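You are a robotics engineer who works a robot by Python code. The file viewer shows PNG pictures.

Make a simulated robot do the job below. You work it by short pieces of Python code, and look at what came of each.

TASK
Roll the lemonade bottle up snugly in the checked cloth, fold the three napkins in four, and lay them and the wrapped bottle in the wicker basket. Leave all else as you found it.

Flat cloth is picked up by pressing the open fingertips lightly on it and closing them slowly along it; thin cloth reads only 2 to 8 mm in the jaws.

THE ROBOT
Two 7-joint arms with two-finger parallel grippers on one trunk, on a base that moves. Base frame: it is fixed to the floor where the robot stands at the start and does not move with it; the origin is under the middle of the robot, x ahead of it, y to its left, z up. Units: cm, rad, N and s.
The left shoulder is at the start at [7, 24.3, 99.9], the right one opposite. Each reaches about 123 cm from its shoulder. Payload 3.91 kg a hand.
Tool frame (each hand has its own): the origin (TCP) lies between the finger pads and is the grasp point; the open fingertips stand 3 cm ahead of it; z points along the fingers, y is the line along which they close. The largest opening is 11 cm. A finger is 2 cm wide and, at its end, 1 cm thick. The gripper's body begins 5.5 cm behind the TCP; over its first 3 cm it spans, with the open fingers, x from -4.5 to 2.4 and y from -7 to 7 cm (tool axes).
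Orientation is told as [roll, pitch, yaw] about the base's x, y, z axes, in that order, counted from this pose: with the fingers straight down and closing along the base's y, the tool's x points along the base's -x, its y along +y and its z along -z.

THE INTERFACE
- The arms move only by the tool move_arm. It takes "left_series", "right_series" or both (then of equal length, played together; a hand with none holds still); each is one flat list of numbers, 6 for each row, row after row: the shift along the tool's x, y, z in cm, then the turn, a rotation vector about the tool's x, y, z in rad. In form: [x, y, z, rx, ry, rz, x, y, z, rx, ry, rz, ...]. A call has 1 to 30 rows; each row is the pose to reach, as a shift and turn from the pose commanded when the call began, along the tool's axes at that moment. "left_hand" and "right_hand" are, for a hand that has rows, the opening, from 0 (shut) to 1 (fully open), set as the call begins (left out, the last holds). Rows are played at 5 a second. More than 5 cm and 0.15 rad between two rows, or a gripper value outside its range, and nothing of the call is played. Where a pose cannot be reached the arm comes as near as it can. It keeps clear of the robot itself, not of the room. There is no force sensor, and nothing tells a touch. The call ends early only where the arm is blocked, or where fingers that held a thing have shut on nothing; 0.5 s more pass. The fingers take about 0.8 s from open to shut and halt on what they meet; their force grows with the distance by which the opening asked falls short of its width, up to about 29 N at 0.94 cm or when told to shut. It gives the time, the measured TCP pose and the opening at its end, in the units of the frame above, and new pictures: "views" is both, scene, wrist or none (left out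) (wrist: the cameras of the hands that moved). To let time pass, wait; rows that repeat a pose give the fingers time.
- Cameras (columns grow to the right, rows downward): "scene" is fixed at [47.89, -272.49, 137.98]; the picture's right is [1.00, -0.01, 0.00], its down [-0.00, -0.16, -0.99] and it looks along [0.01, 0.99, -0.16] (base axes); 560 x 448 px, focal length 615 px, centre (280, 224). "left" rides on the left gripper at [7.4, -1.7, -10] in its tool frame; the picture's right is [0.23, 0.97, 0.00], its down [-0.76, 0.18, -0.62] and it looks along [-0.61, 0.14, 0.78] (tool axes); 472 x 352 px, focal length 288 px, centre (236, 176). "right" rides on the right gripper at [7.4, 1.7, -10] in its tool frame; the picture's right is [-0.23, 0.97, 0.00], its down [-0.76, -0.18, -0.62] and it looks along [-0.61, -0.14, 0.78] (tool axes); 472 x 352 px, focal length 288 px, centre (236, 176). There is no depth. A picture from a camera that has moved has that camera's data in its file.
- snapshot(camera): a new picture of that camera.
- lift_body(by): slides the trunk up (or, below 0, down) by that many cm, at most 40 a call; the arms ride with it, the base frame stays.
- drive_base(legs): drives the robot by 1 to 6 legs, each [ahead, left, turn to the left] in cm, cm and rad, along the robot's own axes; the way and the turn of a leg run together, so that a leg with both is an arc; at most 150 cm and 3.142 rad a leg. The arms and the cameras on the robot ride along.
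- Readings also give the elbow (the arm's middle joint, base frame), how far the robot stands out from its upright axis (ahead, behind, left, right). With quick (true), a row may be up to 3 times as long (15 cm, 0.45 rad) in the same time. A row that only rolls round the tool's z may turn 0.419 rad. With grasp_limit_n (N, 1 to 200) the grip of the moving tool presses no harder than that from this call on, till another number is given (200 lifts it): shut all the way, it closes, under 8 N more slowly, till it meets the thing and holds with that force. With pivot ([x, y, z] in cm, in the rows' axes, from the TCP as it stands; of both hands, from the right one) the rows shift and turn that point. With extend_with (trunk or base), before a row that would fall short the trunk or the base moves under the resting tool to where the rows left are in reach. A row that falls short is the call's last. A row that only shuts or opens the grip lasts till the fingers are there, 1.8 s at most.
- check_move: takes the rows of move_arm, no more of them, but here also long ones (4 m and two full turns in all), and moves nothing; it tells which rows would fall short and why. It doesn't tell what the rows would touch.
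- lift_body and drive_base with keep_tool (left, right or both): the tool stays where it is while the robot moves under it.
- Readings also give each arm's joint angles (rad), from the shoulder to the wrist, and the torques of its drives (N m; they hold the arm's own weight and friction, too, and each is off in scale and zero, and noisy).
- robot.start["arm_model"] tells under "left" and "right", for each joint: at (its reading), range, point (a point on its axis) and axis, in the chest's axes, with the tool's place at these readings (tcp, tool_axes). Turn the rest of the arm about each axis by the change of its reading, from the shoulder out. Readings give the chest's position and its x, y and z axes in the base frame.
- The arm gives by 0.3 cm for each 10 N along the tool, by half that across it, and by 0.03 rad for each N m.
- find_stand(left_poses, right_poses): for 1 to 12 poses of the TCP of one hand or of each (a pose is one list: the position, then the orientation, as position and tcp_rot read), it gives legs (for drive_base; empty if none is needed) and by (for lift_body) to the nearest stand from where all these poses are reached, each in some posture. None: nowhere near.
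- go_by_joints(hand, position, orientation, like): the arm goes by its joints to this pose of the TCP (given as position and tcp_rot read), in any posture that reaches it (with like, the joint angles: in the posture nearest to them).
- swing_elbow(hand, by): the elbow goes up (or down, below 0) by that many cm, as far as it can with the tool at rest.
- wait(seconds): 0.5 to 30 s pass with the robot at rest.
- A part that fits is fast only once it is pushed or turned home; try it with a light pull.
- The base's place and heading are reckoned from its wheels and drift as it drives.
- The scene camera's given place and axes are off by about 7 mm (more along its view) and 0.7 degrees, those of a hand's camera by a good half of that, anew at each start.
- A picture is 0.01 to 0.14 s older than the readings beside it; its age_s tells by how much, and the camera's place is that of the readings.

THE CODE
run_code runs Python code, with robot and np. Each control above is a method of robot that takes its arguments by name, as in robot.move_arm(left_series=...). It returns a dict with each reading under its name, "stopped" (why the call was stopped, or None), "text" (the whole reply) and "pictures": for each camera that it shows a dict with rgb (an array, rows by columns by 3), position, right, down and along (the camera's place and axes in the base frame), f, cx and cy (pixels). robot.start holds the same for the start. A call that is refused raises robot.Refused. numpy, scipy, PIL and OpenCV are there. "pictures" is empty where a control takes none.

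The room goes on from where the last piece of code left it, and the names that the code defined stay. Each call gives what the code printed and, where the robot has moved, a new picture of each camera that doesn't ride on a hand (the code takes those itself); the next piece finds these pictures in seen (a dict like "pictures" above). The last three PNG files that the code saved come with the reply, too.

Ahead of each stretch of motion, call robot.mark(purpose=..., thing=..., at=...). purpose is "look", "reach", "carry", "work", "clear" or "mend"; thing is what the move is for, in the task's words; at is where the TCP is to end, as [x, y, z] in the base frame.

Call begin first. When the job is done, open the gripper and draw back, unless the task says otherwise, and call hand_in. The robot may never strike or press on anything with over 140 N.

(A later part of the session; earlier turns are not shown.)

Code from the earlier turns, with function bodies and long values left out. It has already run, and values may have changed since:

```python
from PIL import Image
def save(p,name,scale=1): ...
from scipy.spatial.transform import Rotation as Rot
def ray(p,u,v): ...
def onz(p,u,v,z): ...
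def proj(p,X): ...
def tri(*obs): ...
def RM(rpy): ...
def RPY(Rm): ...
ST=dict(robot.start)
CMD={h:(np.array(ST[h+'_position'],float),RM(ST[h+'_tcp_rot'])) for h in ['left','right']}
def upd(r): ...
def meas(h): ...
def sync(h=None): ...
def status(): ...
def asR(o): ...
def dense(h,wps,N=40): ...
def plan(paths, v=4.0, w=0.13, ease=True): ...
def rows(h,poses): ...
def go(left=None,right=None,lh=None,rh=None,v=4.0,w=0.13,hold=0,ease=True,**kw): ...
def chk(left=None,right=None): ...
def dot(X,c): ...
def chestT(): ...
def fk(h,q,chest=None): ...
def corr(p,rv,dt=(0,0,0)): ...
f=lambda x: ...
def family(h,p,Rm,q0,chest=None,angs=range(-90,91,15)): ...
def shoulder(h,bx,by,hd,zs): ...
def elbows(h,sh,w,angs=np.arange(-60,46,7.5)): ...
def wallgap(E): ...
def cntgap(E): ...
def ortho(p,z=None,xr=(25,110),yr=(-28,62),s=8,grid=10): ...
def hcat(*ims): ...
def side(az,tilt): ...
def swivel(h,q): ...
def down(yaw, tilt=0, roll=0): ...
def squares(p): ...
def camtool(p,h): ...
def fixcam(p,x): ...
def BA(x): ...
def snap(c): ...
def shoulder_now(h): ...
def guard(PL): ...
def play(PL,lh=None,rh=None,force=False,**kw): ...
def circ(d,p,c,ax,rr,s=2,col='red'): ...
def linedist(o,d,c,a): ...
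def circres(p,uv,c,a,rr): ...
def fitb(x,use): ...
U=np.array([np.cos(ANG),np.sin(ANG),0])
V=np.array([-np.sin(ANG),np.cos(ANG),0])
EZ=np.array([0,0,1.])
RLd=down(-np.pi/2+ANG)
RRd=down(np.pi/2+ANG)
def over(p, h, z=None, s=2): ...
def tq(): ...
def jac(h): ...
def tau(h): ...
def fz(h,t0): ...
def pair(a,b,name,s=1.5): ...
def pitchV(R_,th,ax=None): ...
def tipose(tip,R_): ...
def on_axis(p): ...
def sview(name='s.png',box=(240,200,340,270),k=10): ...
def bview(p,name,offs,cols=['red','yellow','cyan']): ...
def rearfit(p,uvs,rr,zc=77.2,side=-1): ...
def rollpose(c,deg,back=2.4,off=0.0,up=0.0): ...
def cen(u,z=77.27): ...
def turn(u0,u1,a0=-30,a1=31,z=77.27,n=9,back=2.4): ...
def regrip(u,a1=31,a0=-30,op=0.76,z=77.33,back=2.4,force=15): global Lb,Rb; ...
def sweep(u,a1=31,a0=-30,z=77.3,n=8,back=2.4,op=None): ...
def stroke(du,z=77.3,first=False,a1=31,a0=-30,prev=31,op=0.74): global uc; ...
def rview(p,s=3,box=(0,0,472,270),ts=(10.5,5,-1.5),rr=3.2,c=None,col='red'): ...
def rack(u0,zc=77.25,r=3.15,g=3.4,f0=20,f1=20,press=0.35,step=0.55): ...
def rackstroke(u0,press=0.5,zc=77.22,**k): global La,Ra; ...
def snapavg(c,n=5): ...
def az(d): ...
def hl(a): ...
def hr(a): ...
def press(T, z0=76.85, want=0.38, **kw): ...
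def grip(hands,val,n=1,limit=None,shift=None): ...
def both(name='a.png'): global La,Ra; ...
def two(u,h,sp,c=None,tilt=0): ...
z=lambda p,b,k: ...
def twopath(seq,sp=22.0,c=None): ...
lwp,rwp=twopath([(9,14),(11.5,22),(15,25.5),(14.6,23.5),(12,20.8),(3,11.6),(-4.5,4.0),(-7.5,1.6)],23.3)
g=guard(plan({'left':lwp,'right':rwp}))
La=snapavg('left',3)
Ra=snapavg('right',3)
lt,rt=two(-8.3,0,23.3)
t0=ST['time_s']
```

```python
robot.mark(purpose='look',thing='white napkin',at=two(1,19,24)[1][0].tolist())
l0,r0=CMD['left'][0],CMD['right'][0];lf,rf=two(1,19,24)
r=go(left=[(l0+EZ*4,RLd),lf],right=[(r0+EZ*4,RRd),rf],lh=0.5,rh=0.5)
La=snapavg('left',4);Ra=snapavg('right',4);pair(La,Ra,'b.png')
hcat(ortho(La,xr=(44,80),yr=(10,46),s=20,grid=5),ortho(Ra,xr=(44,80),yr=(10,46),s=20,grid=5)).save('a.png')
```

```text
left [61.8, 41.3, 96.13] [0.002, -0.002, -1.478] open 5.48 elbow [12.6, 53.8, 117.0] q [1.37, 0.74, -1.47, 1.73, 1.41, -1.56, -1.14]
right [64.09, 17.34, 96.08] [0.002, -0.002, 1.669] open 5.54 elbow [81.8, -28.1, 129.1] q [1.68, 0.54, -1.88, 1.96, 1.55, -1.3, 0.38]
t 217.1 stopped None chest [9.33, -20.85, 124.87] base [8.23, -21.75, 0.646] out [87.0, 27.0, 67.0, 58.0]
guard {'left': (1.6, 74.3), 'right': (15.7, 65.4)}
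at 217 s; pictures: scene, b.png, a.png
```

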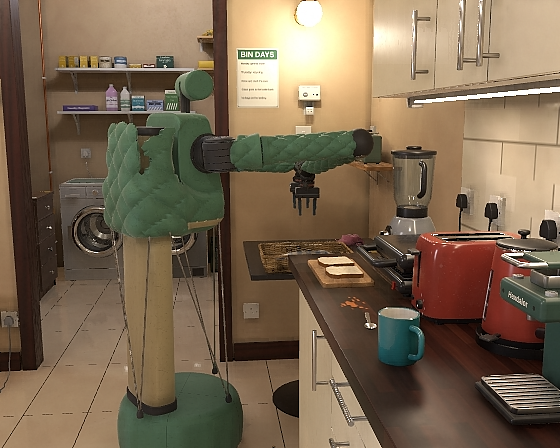

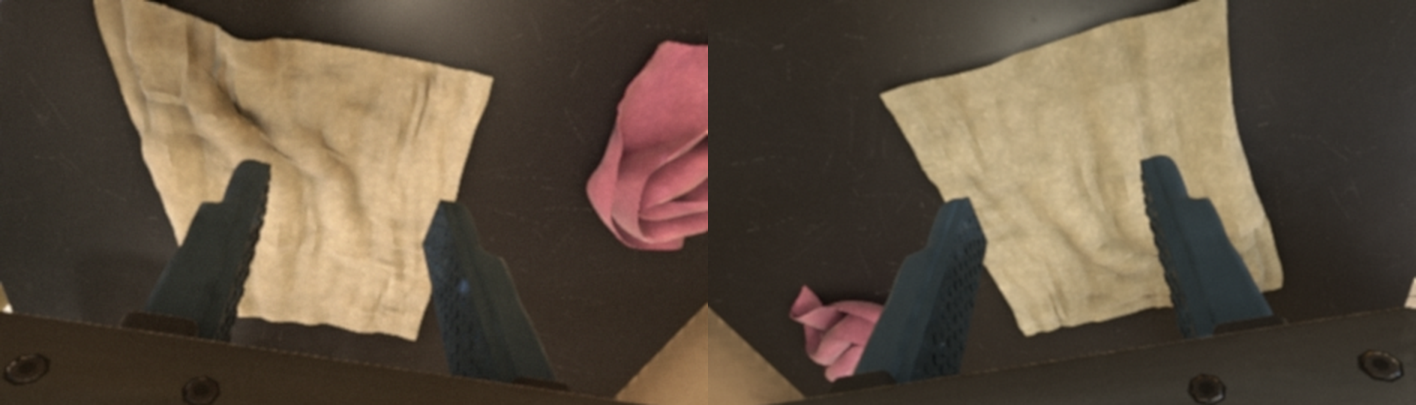

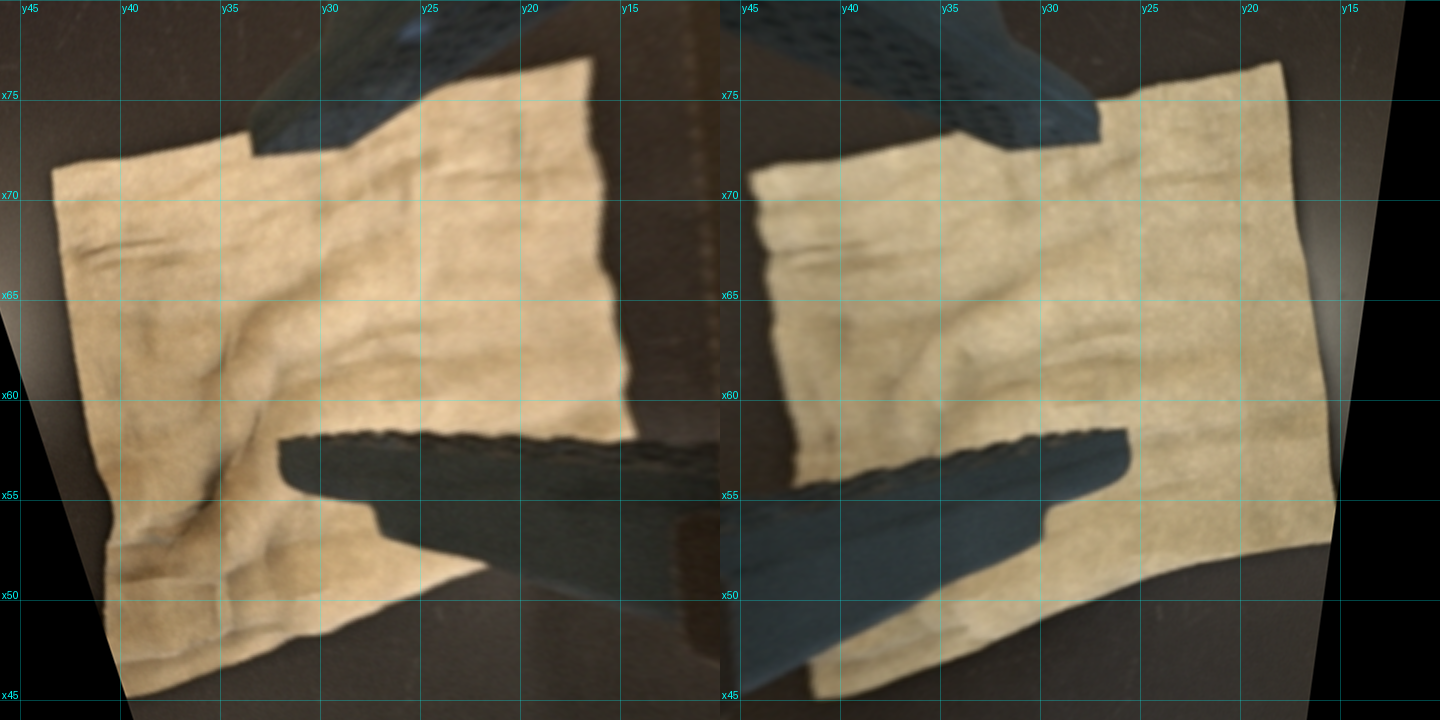

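```python
pl=np.array([68.35,41.4,0]);pr=np.array([73.06,19.1,0]);aL=10;aR=9
robot.mark(purpose='reach',thing='white napkin, far corners',at=(pr+EZ*77).tolist())
r=go(left=[(pl+EZ*79.5,hl(aL))],right=[(pr+EZ*79.5,hr(aR))],lh=0.42,rh=0.42,v=3.6)
def hov(name='a.png'):
    global La,Ra
    La=snap('left');Ra=snap('right');hcat(over(La,'left').crop((150,0,850,520)),over(Ra,'right').crop((100,0,800,520))).save(name)
hov()
```

```text
left [68.32, 41.41, 79.58] [0.004, -0.003, -1.398] open 4.6 elbow [19.1, 49.9, 109.3] q [1.23, 0.58, -1.53, 1.47, 1.29, -1.38, -1.14]
right [73.02, 19.03, 79.49] [0.002, 0.0, 1.731] open 4.64 elbow [81.4, -26.2, 120.3] q [1.5, 0.5, -1.97, 1.68, 1.45, -1.14, 0.13]
t 219.0 stopped None chest [9.46, -20.88, 124.93] base [8.24, -21.75, 0.646] out [92.0, 27.0, 59.0, 57.0]
guard {'left': (2.5, 83.4), 'right': (15.4, 75.9)}
at 219 s; pictures: scene, a.png
```

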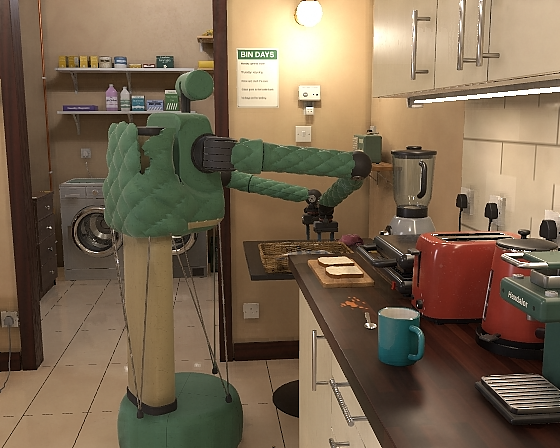

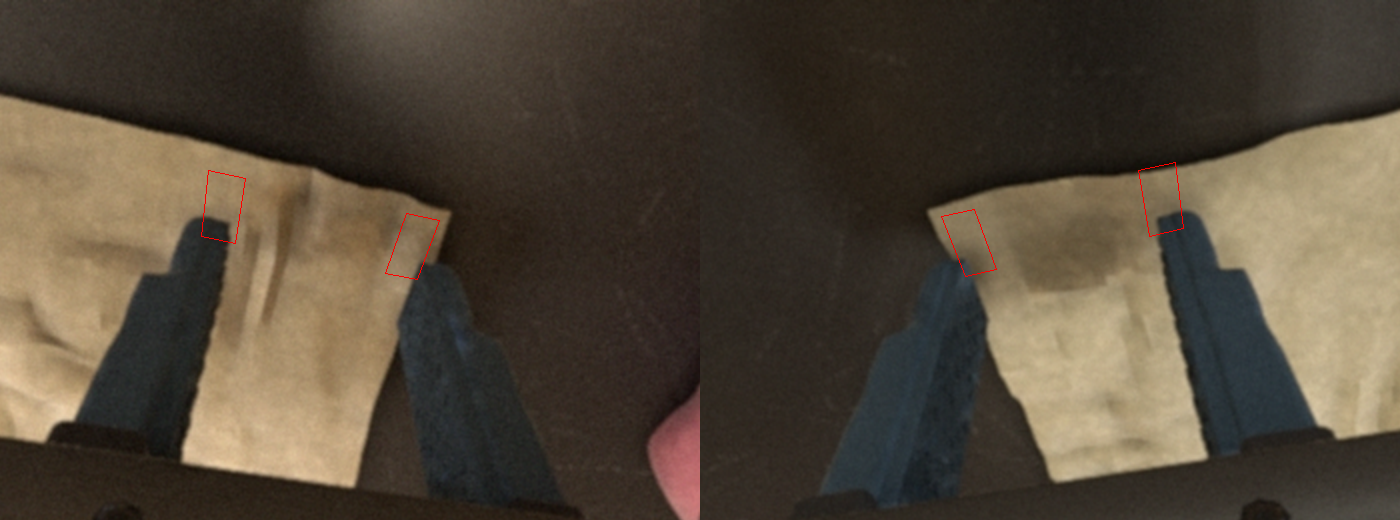

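```python
pl=pl-hl(aL)[:,0]*0.3-az(aL)*0.2;pr=pr-hr(aR)[:,0]*0.6-az(aR)*0.15
press({'left':(pl,hl(aL)),'right':(pr,hr(aR))},z0=76.75)
robot.mark(purpose='work',thing='white napkin, pinch the corners',at=CMD['right'][0].tolist())
grip(['left','right'],0.2,limit=7.9);both('a.png')
grip(['left','right'],0,n=4,limit=14);both('b.png')
```

```text
z {'left': (77.13, np.float64(0.38)), 'right': (77.05, np.float64(0.3))}
open {'left': 2.1, 'right': 2.12} 222.4
open {'left': 0.21, 'right': 0.21} 224.4
at 224 s; pictures: scene, a.png, b.png
```

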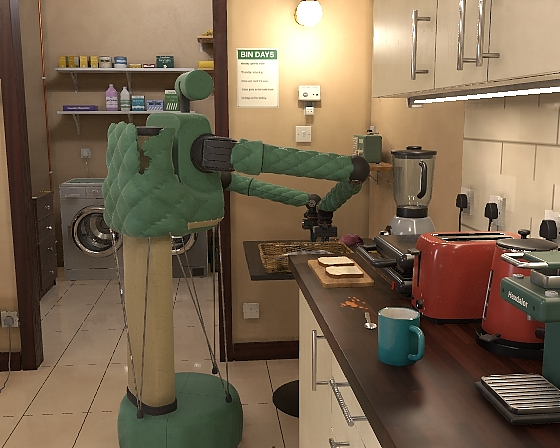

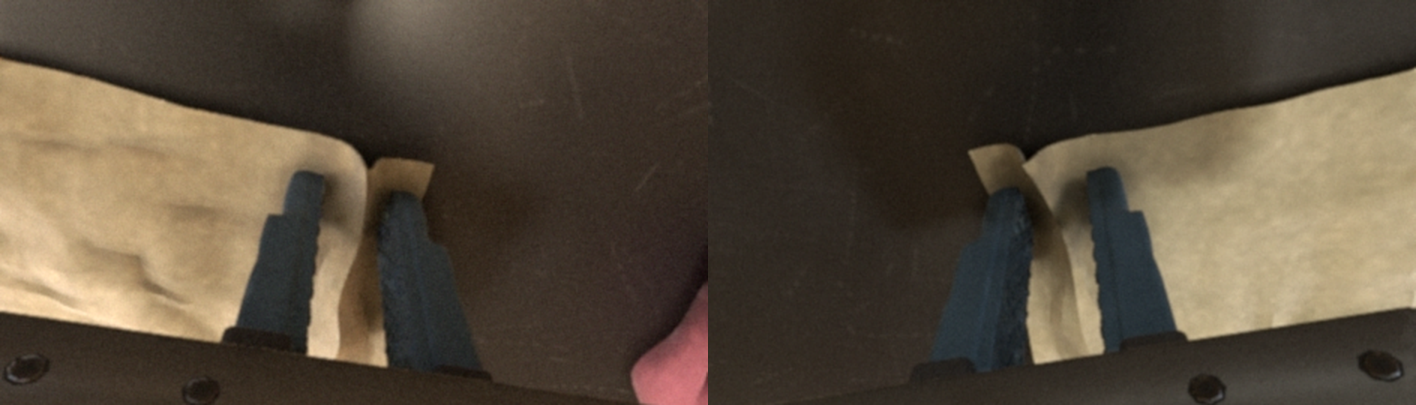

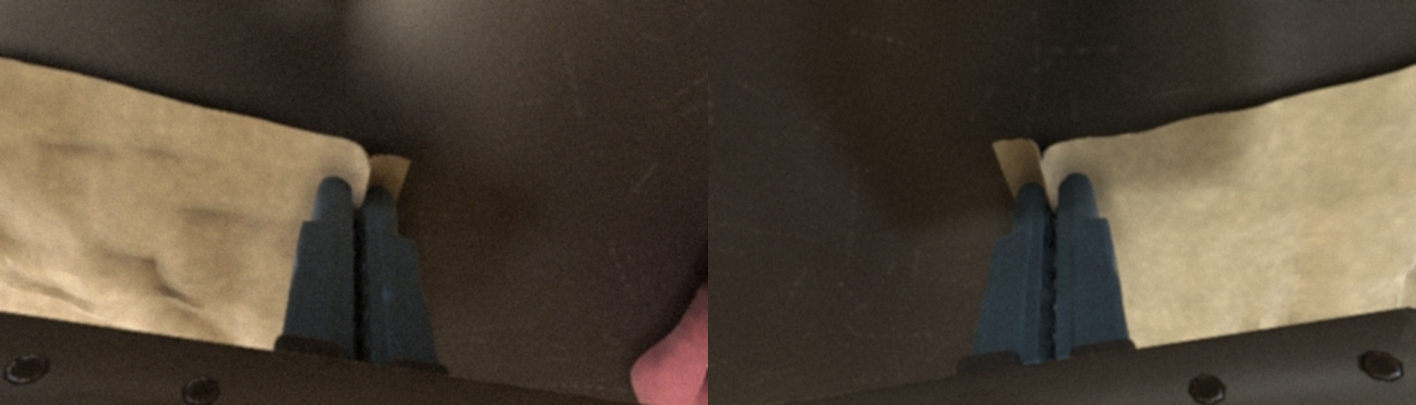

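```python
sp=float(np.linalg.norm(CMD['left'][0]-CMD['right'][0]));print(sp);sp=round(sp+0.15,2)
W0=np.array([62.,29.3,0])
robot.mark(purpose='work',thing='white napkin, first fold',at=two(2.6,0.3,sp)[1][0].tolist())
lwp,rwp=twopath([(9.5,5),(11.5,16),(14,25.5)],sp)
r=go(left=lwp,right=rwp,v=2.6,hold=1,verbose=False)
both('c.png')
lwp,rwp=twopath([(13.6,23.6),(11.5,21),(5,14.8),(-2,8.7),(-5.8,8.2),(-4,7.9),(0,6.8)],sp)
g=guard(plan({'left':lwp,'right':rwp}));print(g)
r=go(left=lwp,right=rwp,v=1.7,force=g['left'][0]>0.3)
La=snapavg('left',3);Ra=snapavg('right',3);pair(La,Ra,'b.png')
hcat(ortho(La,xr=(50,78),yr=(12,47),s=20,grid=5),ortho(Ra,xr=(50,78),yr=(12,47),s=20,grid=5)).save('a.png')
```

```text
21.892179597616398
{'left': (1.6, 84.5), 'right': (15.3, 73.9)}
left [60.85, 40.31, 83.9] [0.0, -0.005, -1.475] open 0.21 elbow [12.4, 52.7, 111.6] q [1.25, 0.72, -1.53, 1.69, 1.3, -1.43, -1.13]
right [62.99, 18.31, 83.89] [0.0, 0.0, 1.672] open 0.21 elbow [81.2, -24.7, 122.5] q [1.55, 0.48, -1.96, 1.88, 1.41, -1.19, 0.4]
t 234.0 stopped None chest [9.32, -20.84, 124.97] base [8.23, -21.75, 0.646] out [85.0, 27.0, 66.0, 55.0]
guard {'left': (1.6, 84.7), 'right': (15.3, 74.0)}
at 234 s; pictures: scene, c.png, b.png, a.png
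```

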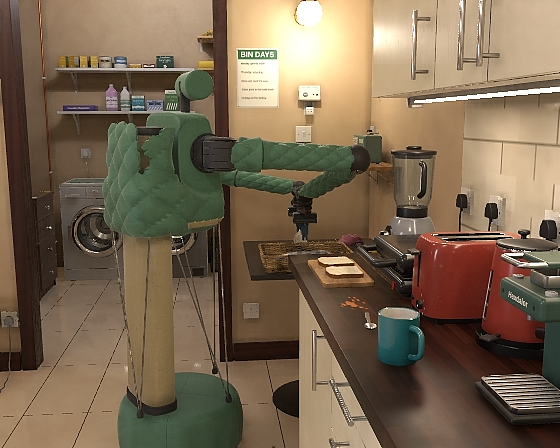

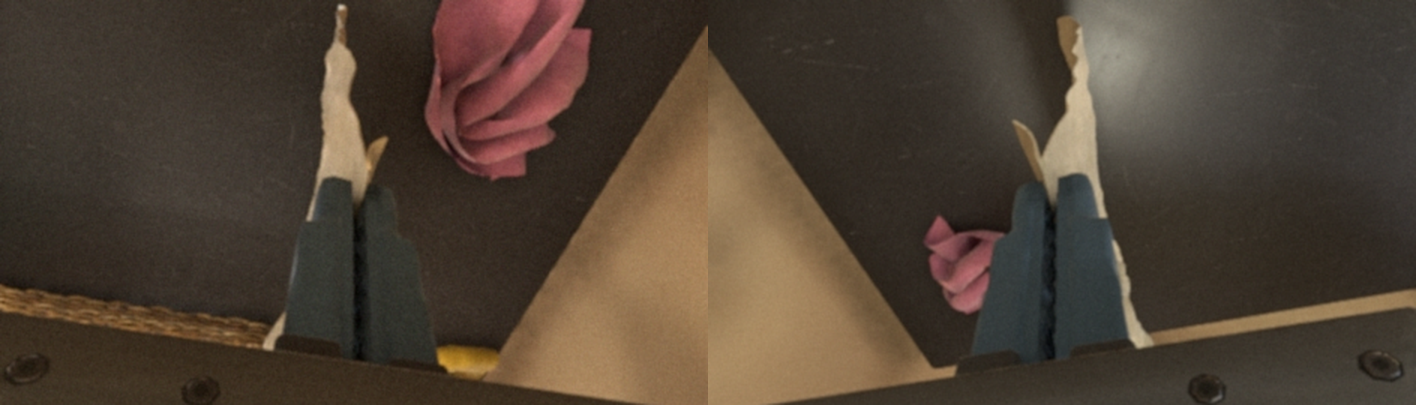

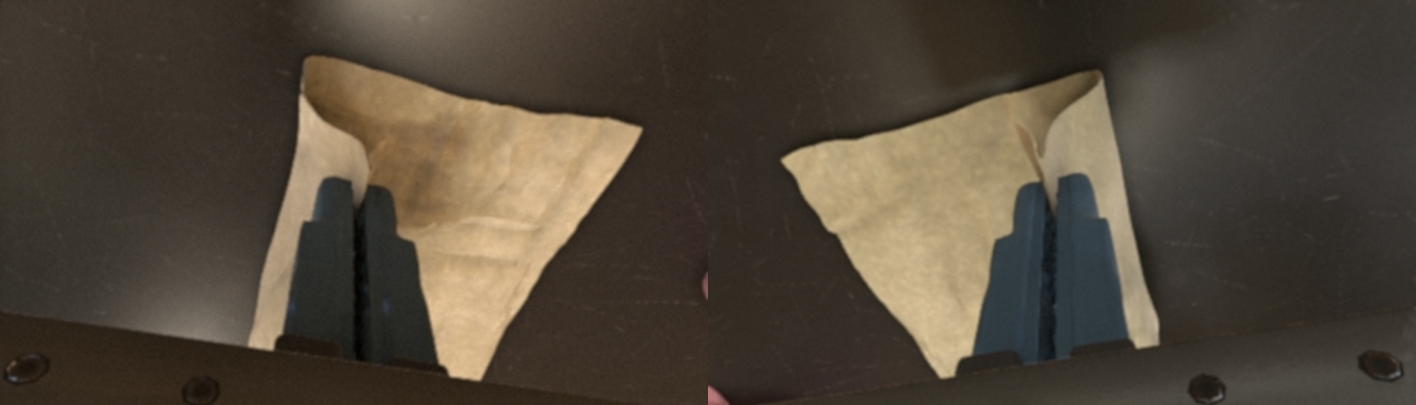

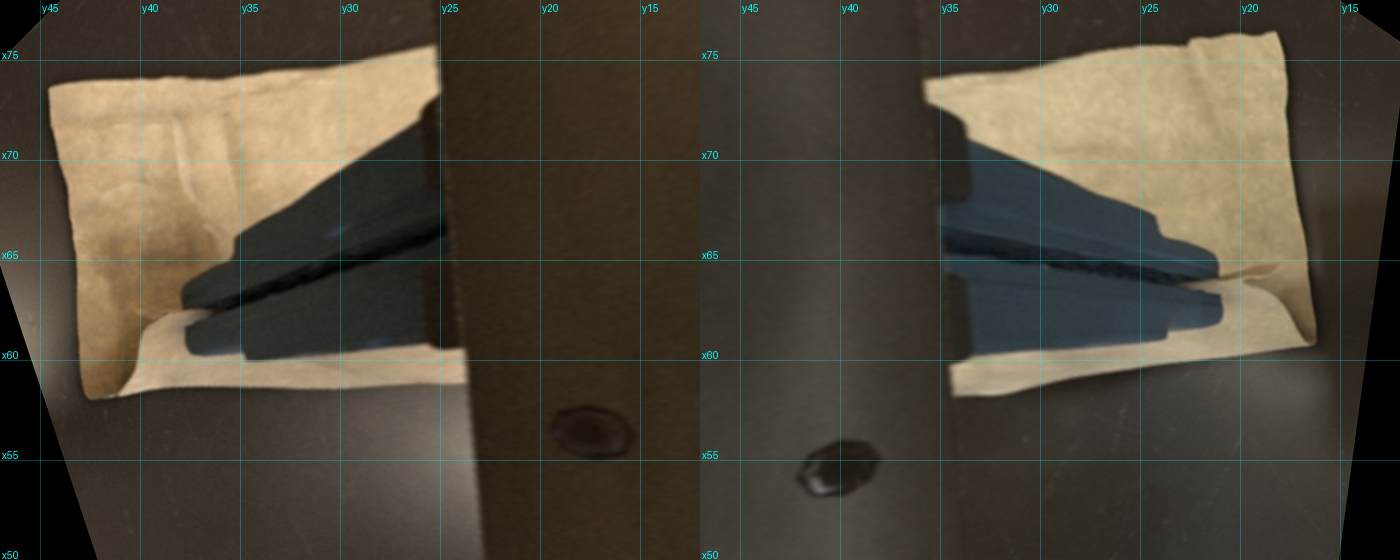

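```python
cW=W0+V*0.7
lwp,rwp=twopath([(3.8,5.0),(6.6,2.8),(7.9,1.5),(7.7,0.7),(7.2,0.0)],sp,c=cW)
r=go(left=lwp,right=rwp,v=1.0,verbose=False);print(ST['left_position'],ST['right_position'],CMD['left'][0])
both('a.png')
grip(['left','right'],0.16,n=2,shift={'left':U*0.8,'right':U*0.8});both('b.png')
```

```text
[68.02, 41.68, 77.2] [70.16, 19.72, 77.13] [68.04354041 41.65613286 77.1       ]
open {'left': 1.7, 'right': 1.72} 238.2
at 238 s; pictures: scene, a.png, b.png
```

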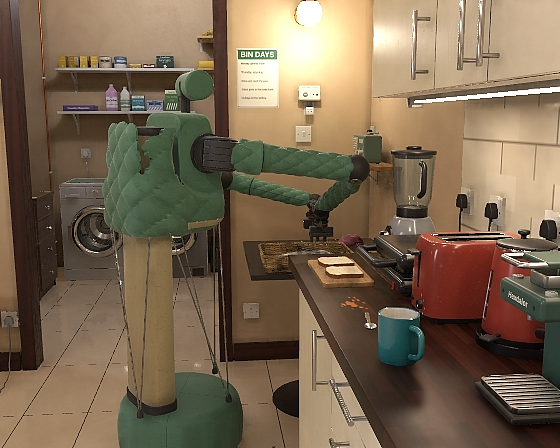

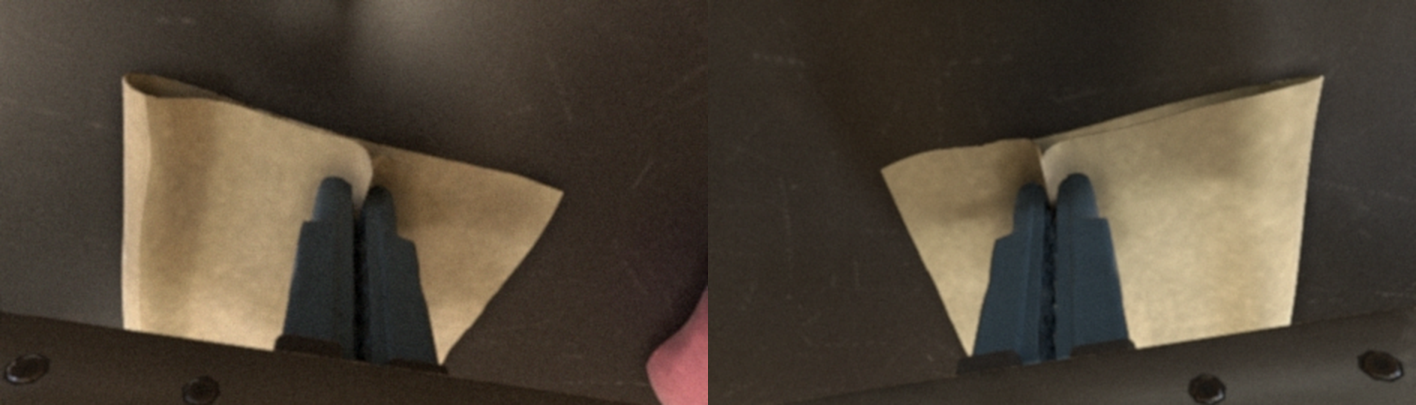

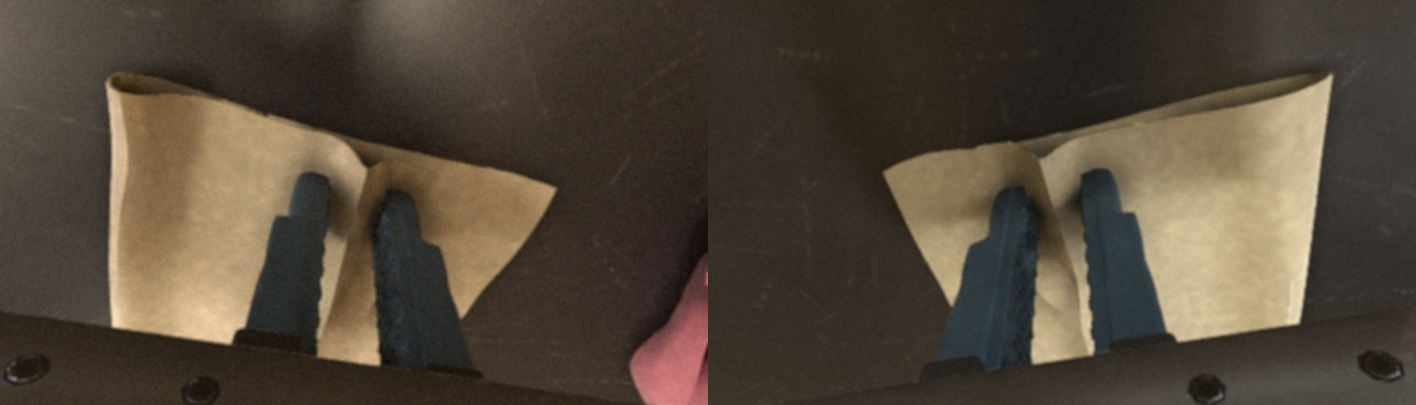

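```python
grip(['left','right'],0.3,n=2,shift={'left':U*0.75-EZ*0.08,'right':U*0.75-EZ*0.12})
both('a.png')
grip(['left','right'],0.43,n=2,shift={'left':U*0.7,'right':U*0.7});both('b.png');print(ST['left_position'],ST['right_position'])
```

```text
open {'left': 3.3, 'right': 3.3} 239.0
open {'left': 4.66, 'right': 4.66} 239.9
[70.26, 41.89, 77.18] [72.31, 19.94, 77.12]
at 240 s; pictures: scene, a.png, b.png
```

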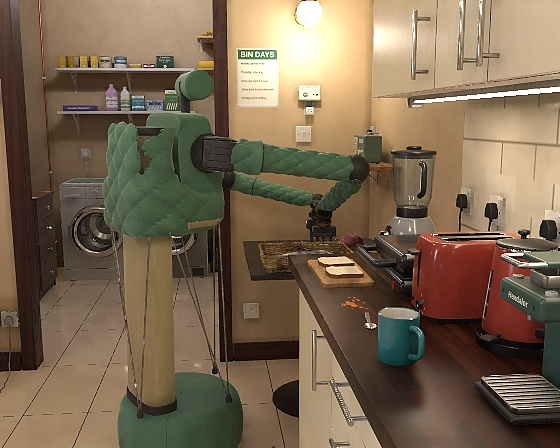

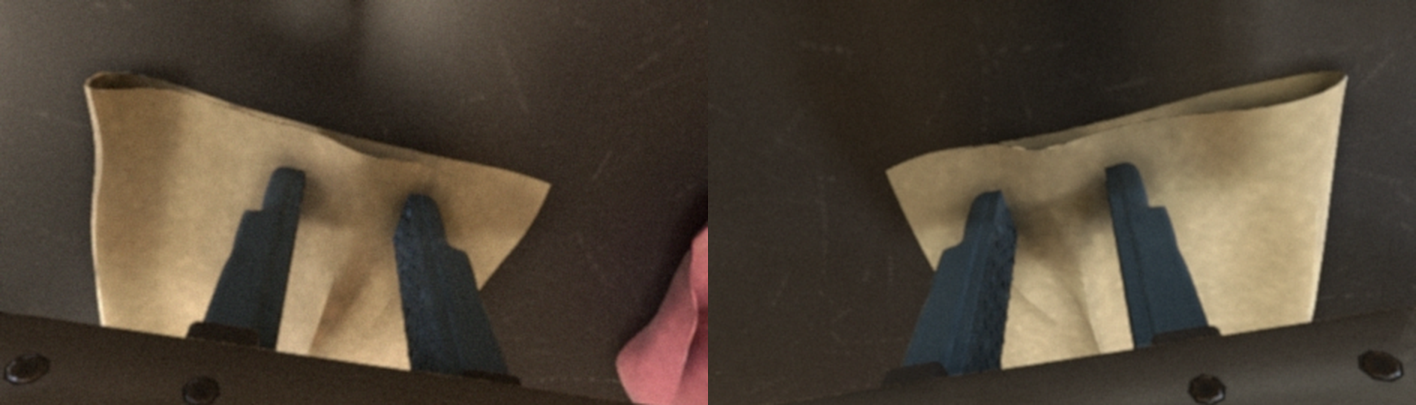

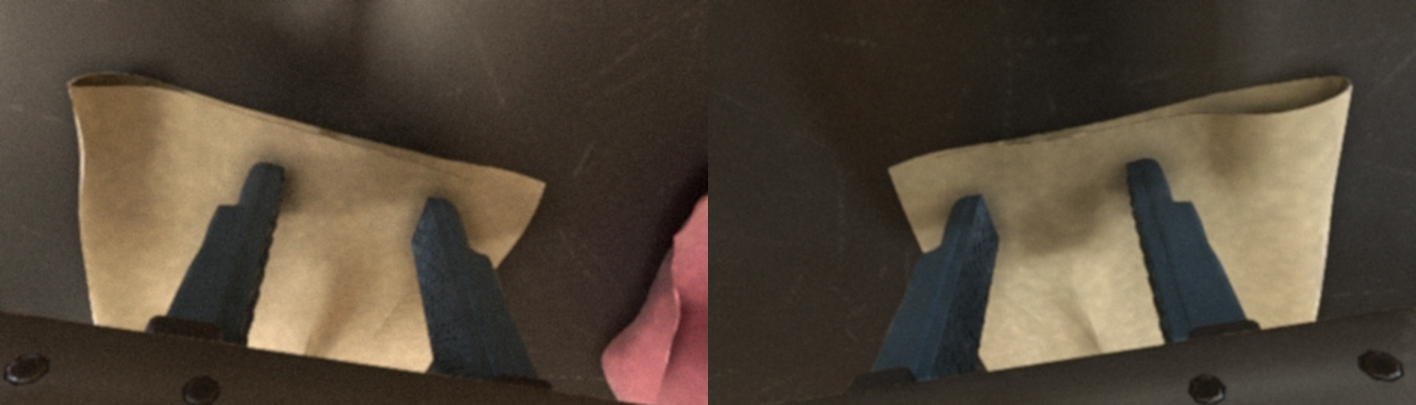

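```python
status()
print(CMD)
```

```text
left [70.26, 41.89, 77.18] [-0.002, 0.0, -1.473] open 4.66 elbow [21.3, 48.6, 108.3] q [1.22, 0.53, -1.54, 1.38, 1.29, -1.36, -1.25]
right [72.31, 19.94, 77.12] [0.003, 0.003, 1.672] open 4.66 elbow [80.9, -24.8, 118.7] q [1.47, 0.48, -1.98, 1.65, 1.43, -1.13, 0.19]
t 239.9 stopped None chest [9.37, -20.94, 124.9] base [8.24, -21.75, 0.646] out [94.0, 27.0, 57.0, 55.0]
{'left': (array([70.28318186, 41.87178581, 77.02      ]), array([[-0.09584575,  0.9953962 ,  0.        ],
       [ 0.9953962 ,  0.09584575,  0.        ],
       [ 0.        ,  0.        , -1.        ]])), 'right': (array([72.39562224, 19.93325359, 76.98      ]), array([[ 0.09584575, -0.9953962 ,  0.        ],
       [-0.9953962 , -0.09584575,  0.        ],
       [ 0.        ,  0.        , -1.        ]]))}
at 240 s; pictures: none, as the robot has not moved
```

```python
both('a.png')
```

```text
at 240 s; pictures: a.png
```

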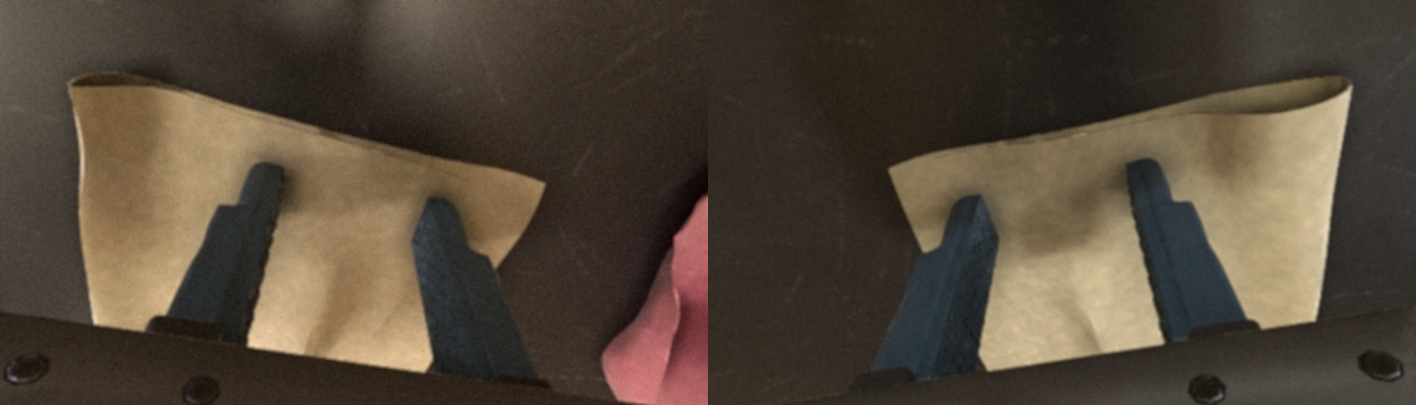

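```python
La=snapavg('left');Ra=snapavg('right')
hcat(ortho(La,xr=(54,84),yr=(30,52),s=22,grid=2),ortho(Ra,xr=(54,84),yr=(10,32),s=22,grid=2)).save('a.png')
```

```text
at 240 s; pictures: a.png
```

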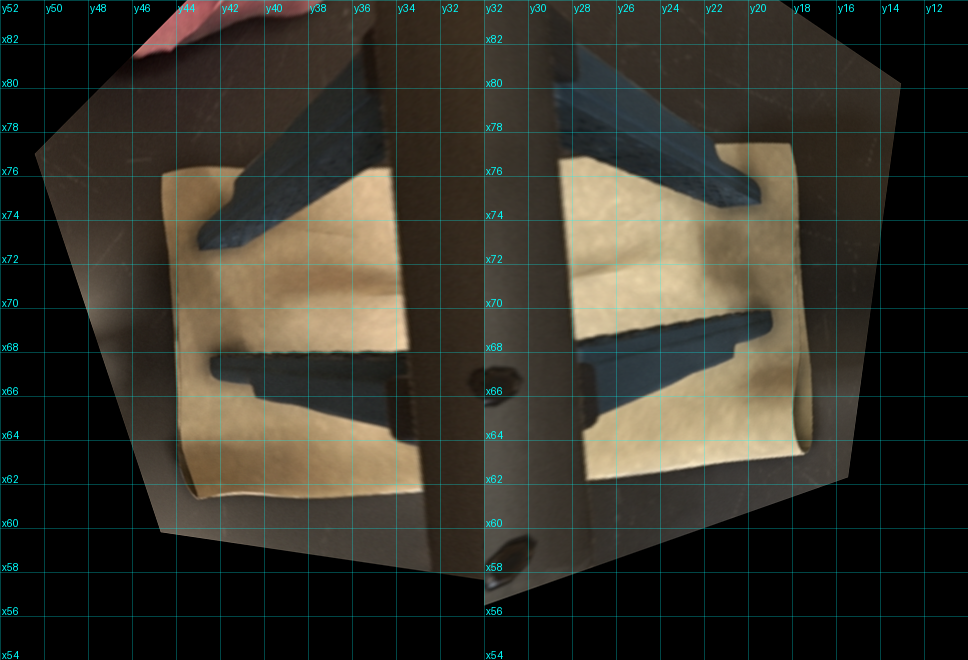

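```python
def pr(c,a,sp,h,tilt=0,lean=0):
    # pair of hands about centre c (xy), closing along azimuth a, tips h over the table; tilt outward; lean: body toward azimuth a (deg)
    d=az(a+90);t=np.r_[c[:2],74.1+h]
    Rl=down(np.radians(a-90),np.radians(tilt));Rr=down(np.radians(a+90),np.radians(tilt))
    Q=Rot.from_rotvec(d*np.radians(lean)).as_matrix()
    return tipose(t+d*sp/2,Q@Rl),tipose(t-d*sp/2,Q@Rr)
c=np.array([69.1,31.0])
for sp,tilt in[(10,0),(10,8),(9.5,12),(9.5,18)]:
    l0,r0=two(9.5,5,22,None)
    l0=(CMD['left'][0]+EZ*5,CMD['left'][1]);r0=(CMD['right'][0]+EZ*5,CMD['right'][1])
    l1,r1=pr(c,50,18,7,tilt);l2,r2=pr(c,93,sp+1,6,tilt);l3,r3=pr(c,93,sp,0,tilt)
    print(sp,tilt,l3[0].round(1),r3[0].round(1),l3[1][:,2].round(2),r3[1][:,2].round(2))
    r=chk([l0,l1,l2,l3],[r0,r1,r2,r3])
```

```text
10 0 [64.1 30.7 77.1] [74.1 31.3 77.1] [ 0.  0. -1.] [ 0.  0. -1.]
every row is in reach
10 8 [63.7 30.7 77.1] [74.5 31.3 77.1] [ 0.14  0.01 -0.99] [-0.14 -0.01 -0.99]
every row is in reach
9.5 12 [63.7 30.7 77. ] [74.5 31.3 77. ] [ 0.21  0.01 -0.98] [-0.21 -0.01 -0.98]
every row is in reach
9.5 18 [63.4 30.7 77. ] [74.8 31.3 77. ] [ 0.31  0.02 -0.95] [-0.31 -0.02 -0.95]
every row is in reach
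at 240 s; pictures: scene
```

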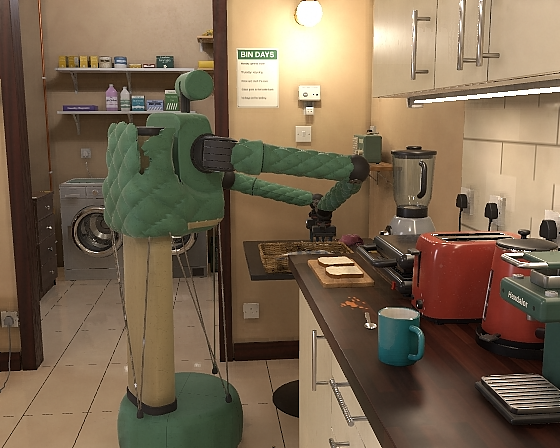

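```python
for sp,tilt in[(9,0),(8,0),(6,0),(3,0),(7,10),(5,10),(3,10)]:
    l1,r1=pr(c,50,18,7,tilt);l2,r2=pr(c,93,sp+1,6,tilt);l3,r3=pr(c,93,sp,0,tilt)
    print(sp,tilt)
    r=chk([l0,l1,l2,l3],[r0,r1,r2,r3])
S9=snapavg('scene');z(S9,(280,170,380,270),9).save('s.png')
```

```text
9 0
every row is in reach
8 0
left hand would fall short: row 4 (row 4: the arm would meet the other arm; short by 3.6 cm and 0.0 rad; another posture of the arm reaches the last pose; with extend_with the robot looks for a place from which the rows are in reach)
right hand would fall short: row 4 (row 4: the arm would meet the other arm; short by 2.1 cm and 0.0 rad; another posture of the arm reaches the last pose; with extend_with the robot looks for a place from which the rows are in reach)
6 0
left hand would fall short: row 3, 4 (row 3: the arm would meet the other arm; short by 1.0 cm and 0.105 rad; another posture of the arm reaches the last pose; with extend_with the robot looks for a place from which the rows are in reach)
right hand would fall short: row 3, 4 (row 3: the arm would meet the other arm; short by 1.4 cm and 0.157 rad; another posture of the arm reaches the last pose; with extend_with the robot looks for a place from which the rows are in reach)
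3 0
left hand would fall short: row 3 (row 3: the arm would meet the other arm; short by 2.1 cm and 0.209 rad; another posture of the arm reaches the last pose; with extend_with the robot looks for a place from which the rows are in reach)
right hand would fall short: row 3 (row 3: the arm would meet the other arm; short by 2.1 cm and 0.209 rad; another posture of the arm reaches the last pose; with extend_with the robot looks for a place from which the rows are in reach)
7 10
every row is in reach
5 10
every row is in reach
3 10
every row is in reach
at 240 s; pictures: scene, s.png
```

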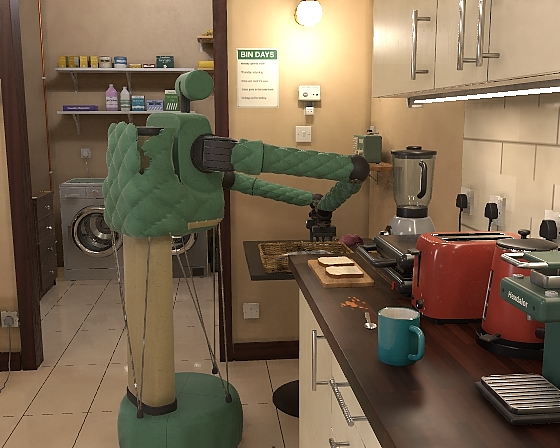

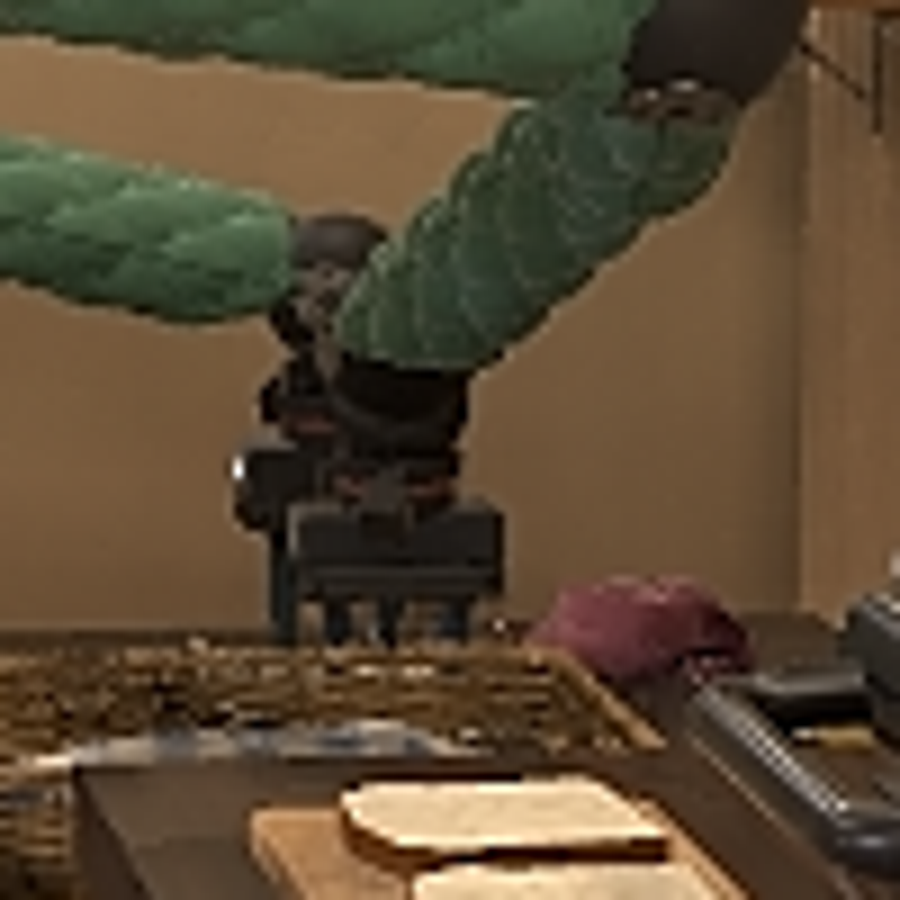

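```python
l1,r1=pr(c,50,18,8,2);l2,r2=pr(c,93,10.5,7,3)
robot.mark(purpose='reach',thing='white napkin',at=[64.1,30.7,77.1])
r=go(left=[l0,l1,l2],right=[r0,r1,r2],v=4,w=0.14)
status()
La=snapavg('left');Ra=snapavg('right');pair(La,Ra,'a.png')
hcat(ortho(La,xr=(54,84),yr=(14,48),s=18,grid=2),ortho(Ra,xr=(54,84),yr=(14,48),s=18,grid=2)).save('b.png')
```

```text
left [63.7, 30.74, 84.12] [0.004, -0.052, 0.056] open 4.7 elbow [16.0, 49.8, 106.2] q [1.13, 0.62, -1.4, 1.77, 1.17, -1.51, 0.54]
right [74.43, 31.29, 84.12] [-0.002, -0.049, -3.089] open 4.7 elbow [78.51, -16.5, 120.8] q [1.51, 0.32, -1.88, 1.4, 1.61, -1.22, -1.47]
t 243.3 stopped None chest [9.42, -20.82, 125.16] base [8.24, -21.75, 0.646] out [93.0, 27.0, 61.0, 47.0]
guard {'left': (3.5, 85.4), 'right': (17.1, 85.3)}
left [63.7, 30.74, 84.12] [0.004, -0.052, 0.056] open 4.7 elbow [16.0, 49.8, 106.2] q [1.13, 0.62, -1.4, 1.77, 1.17, -1.51, 0.54]
right [74.43, 31.29, 84.12] [-0.002, -0.049, -3.089] open 4.7 elbow [78.51, -16.5, 120.8] q [1.51, 0.32, -1.88, 1.4, 1.61, -1.22, -1.47]
t 243.3 stopped None chest [9.42, -20.82, 125.16] base [8.24, -21.75, 0.646] out [93.0, 27.0, 61.0, 47.0]
at 243 s; pictures: scene, a.png, b.png
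```

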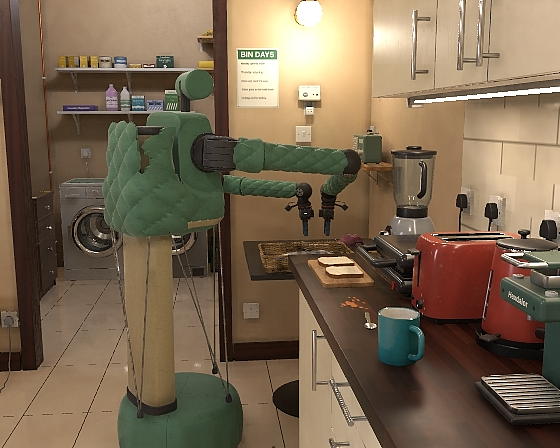

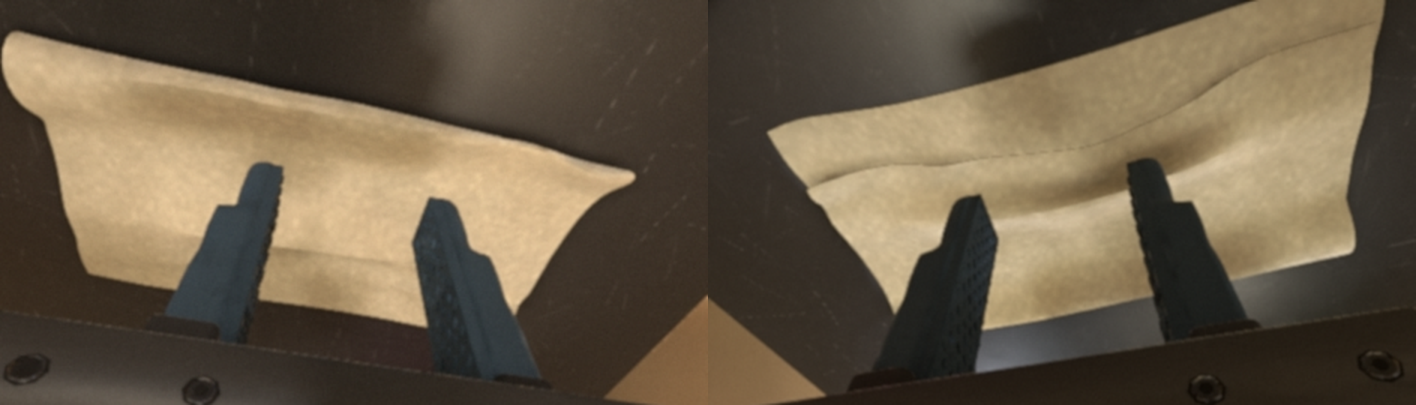

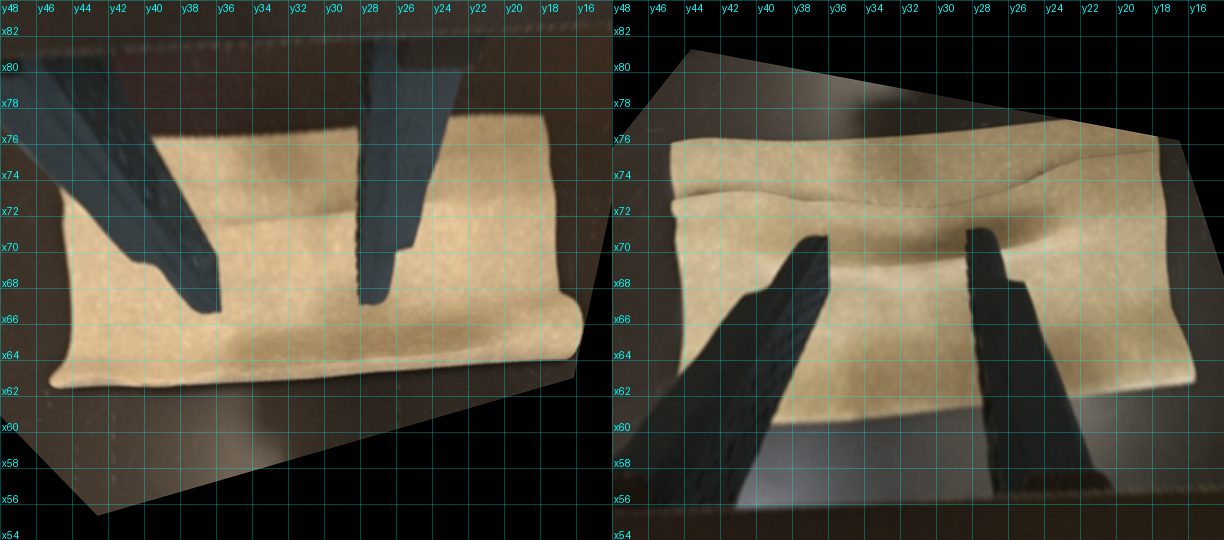

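```python
robot.mark(purpose='mend',thing='white napkin',at=[70.5,31.5,77.5])
Rl=hl(3.5)
lw=[(np.array([64.0,32.0,84.0]),hl(70)),(np.array([68.5,32.0,82.5]),hl(20)),(np.array([70.5,31.7,79.8]),Rl)]
Rr_=CMD['right'][1]
rw=[(np.array([77.5,25.,86.]),Rr_),(np.array([79.,18.,87.]),Rr_),(np.array([79.,17.5,87.]),Rr_)]
r=chk(lw,rw)
if 'every row' in r['text']:
    r=go(left=lw,right=rw,lh=0.33,v=4,w=0.14)
    La=snapavg('left');Ra=snapavg('right');hcat(over(La,'left').crop((100,0,900,520)),Image.fromarray(Ra['rgb']).crop((0,0,472,270)).resize((708,405))).save('a.png')
```

```text
every row is in reach
left [70.45, 31.71, 79.84] [-0.002, 0.002, -1.506] open 3.67 elbow [23.2, 47.7, 108.7] q [1.23, 0.5, -1.56, 1.54, 1.27, -1.41, -1.09]
right [78.92, 17.49, 86.95] [0.0, -0.051, -3.089] open 4.7 elbow [82.3, -30.3, 123.5] q [1.57, 0.58, -1.91, 1.66, 1.58, -1.22, -1.49]
t 247.2 stopped None chest [9.51, -20.95, 124.87] base [8.24, -21.75, 0.646] out [88.0, 27.0, 55.0, 60.0]
guard {'left': (5.0, 81.1), 'right': (13.4, 84.6)}
at 247 s; pictures: scene, a.png
```

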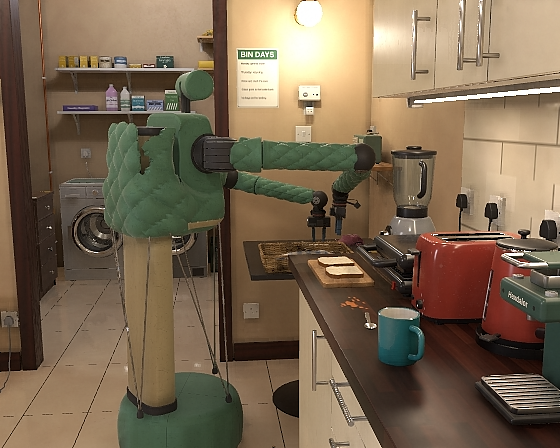

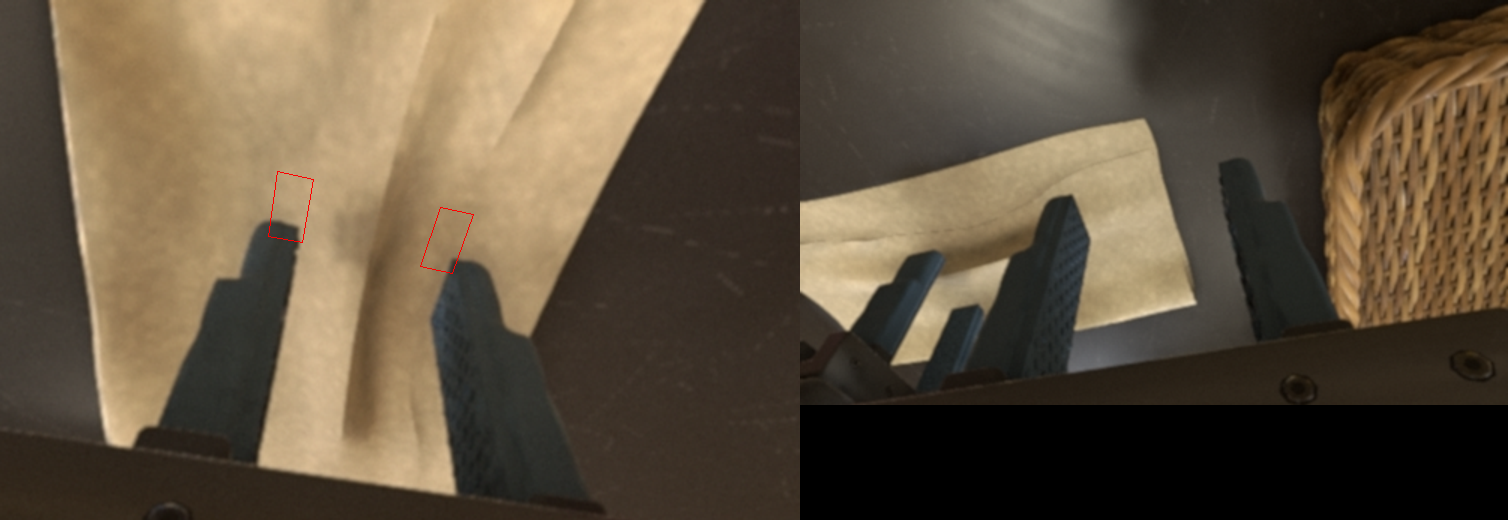

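```python
go(left=[(np.array([70.6,31.3,77.42]),Rl)],v=1.5,verbose=False)
grip(['left'],0,n=6,limit=14)
La=snapavg('left');Ra=snapavg('right');pair(La,Ra,'a.png');print(ST['left_position'])
```

```text
open {'left': 0.21} 251.1
[70.57, 31.32, 77.48]
at 251 s; pictures: scene, a.png
```

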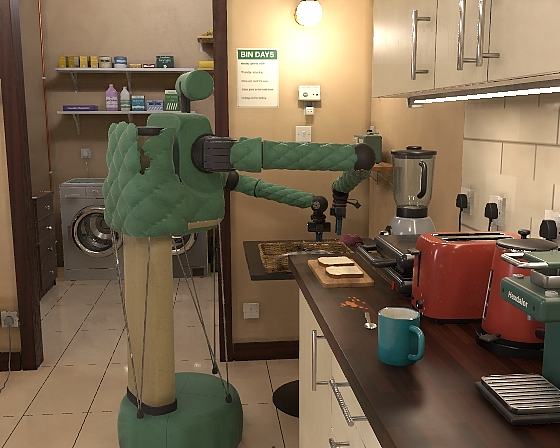

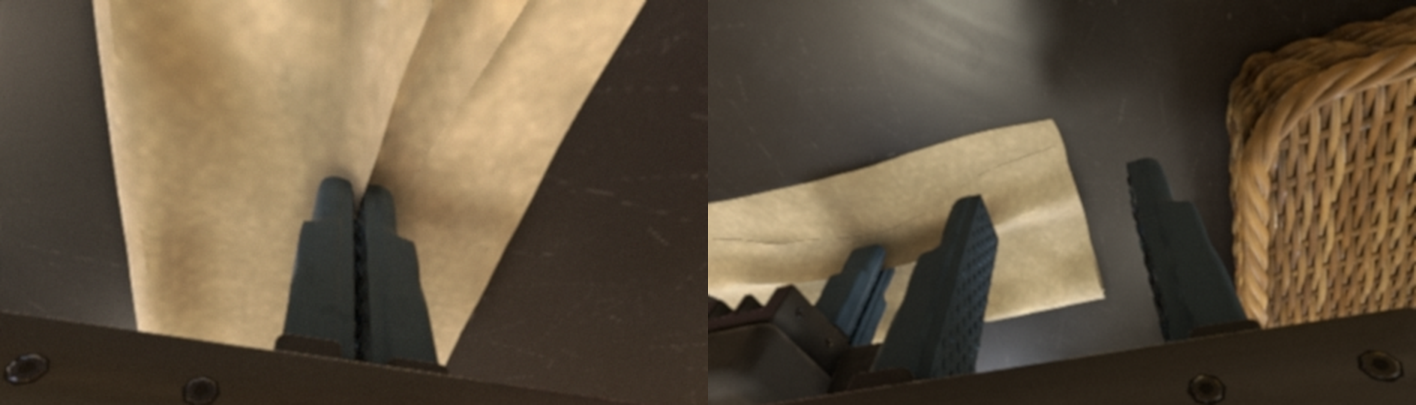

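```python
p=CMD['left'][0].copy()
go(left=[(p+EZ*1.0+az(5)*0.6,Rl),(p+EZ*0.9+az(5)*2.0,Rl)],v=1.0,verbose=False)
La=snapavg('left');Ra=snapavg('right');pair(La,Ra,'a.png');print(ST['left_position'])
hcat(ortho(La,xr=(54,84),yr=(14,48),s=18,grid=2),ortho(Ra,xr=(54,84),yr=(14,48),s=18,grid=2)).save('b.png')
```

```text
[72.61, 31.47, 78.37]
at 252 s; pictures: scene, a.png, b.png
```

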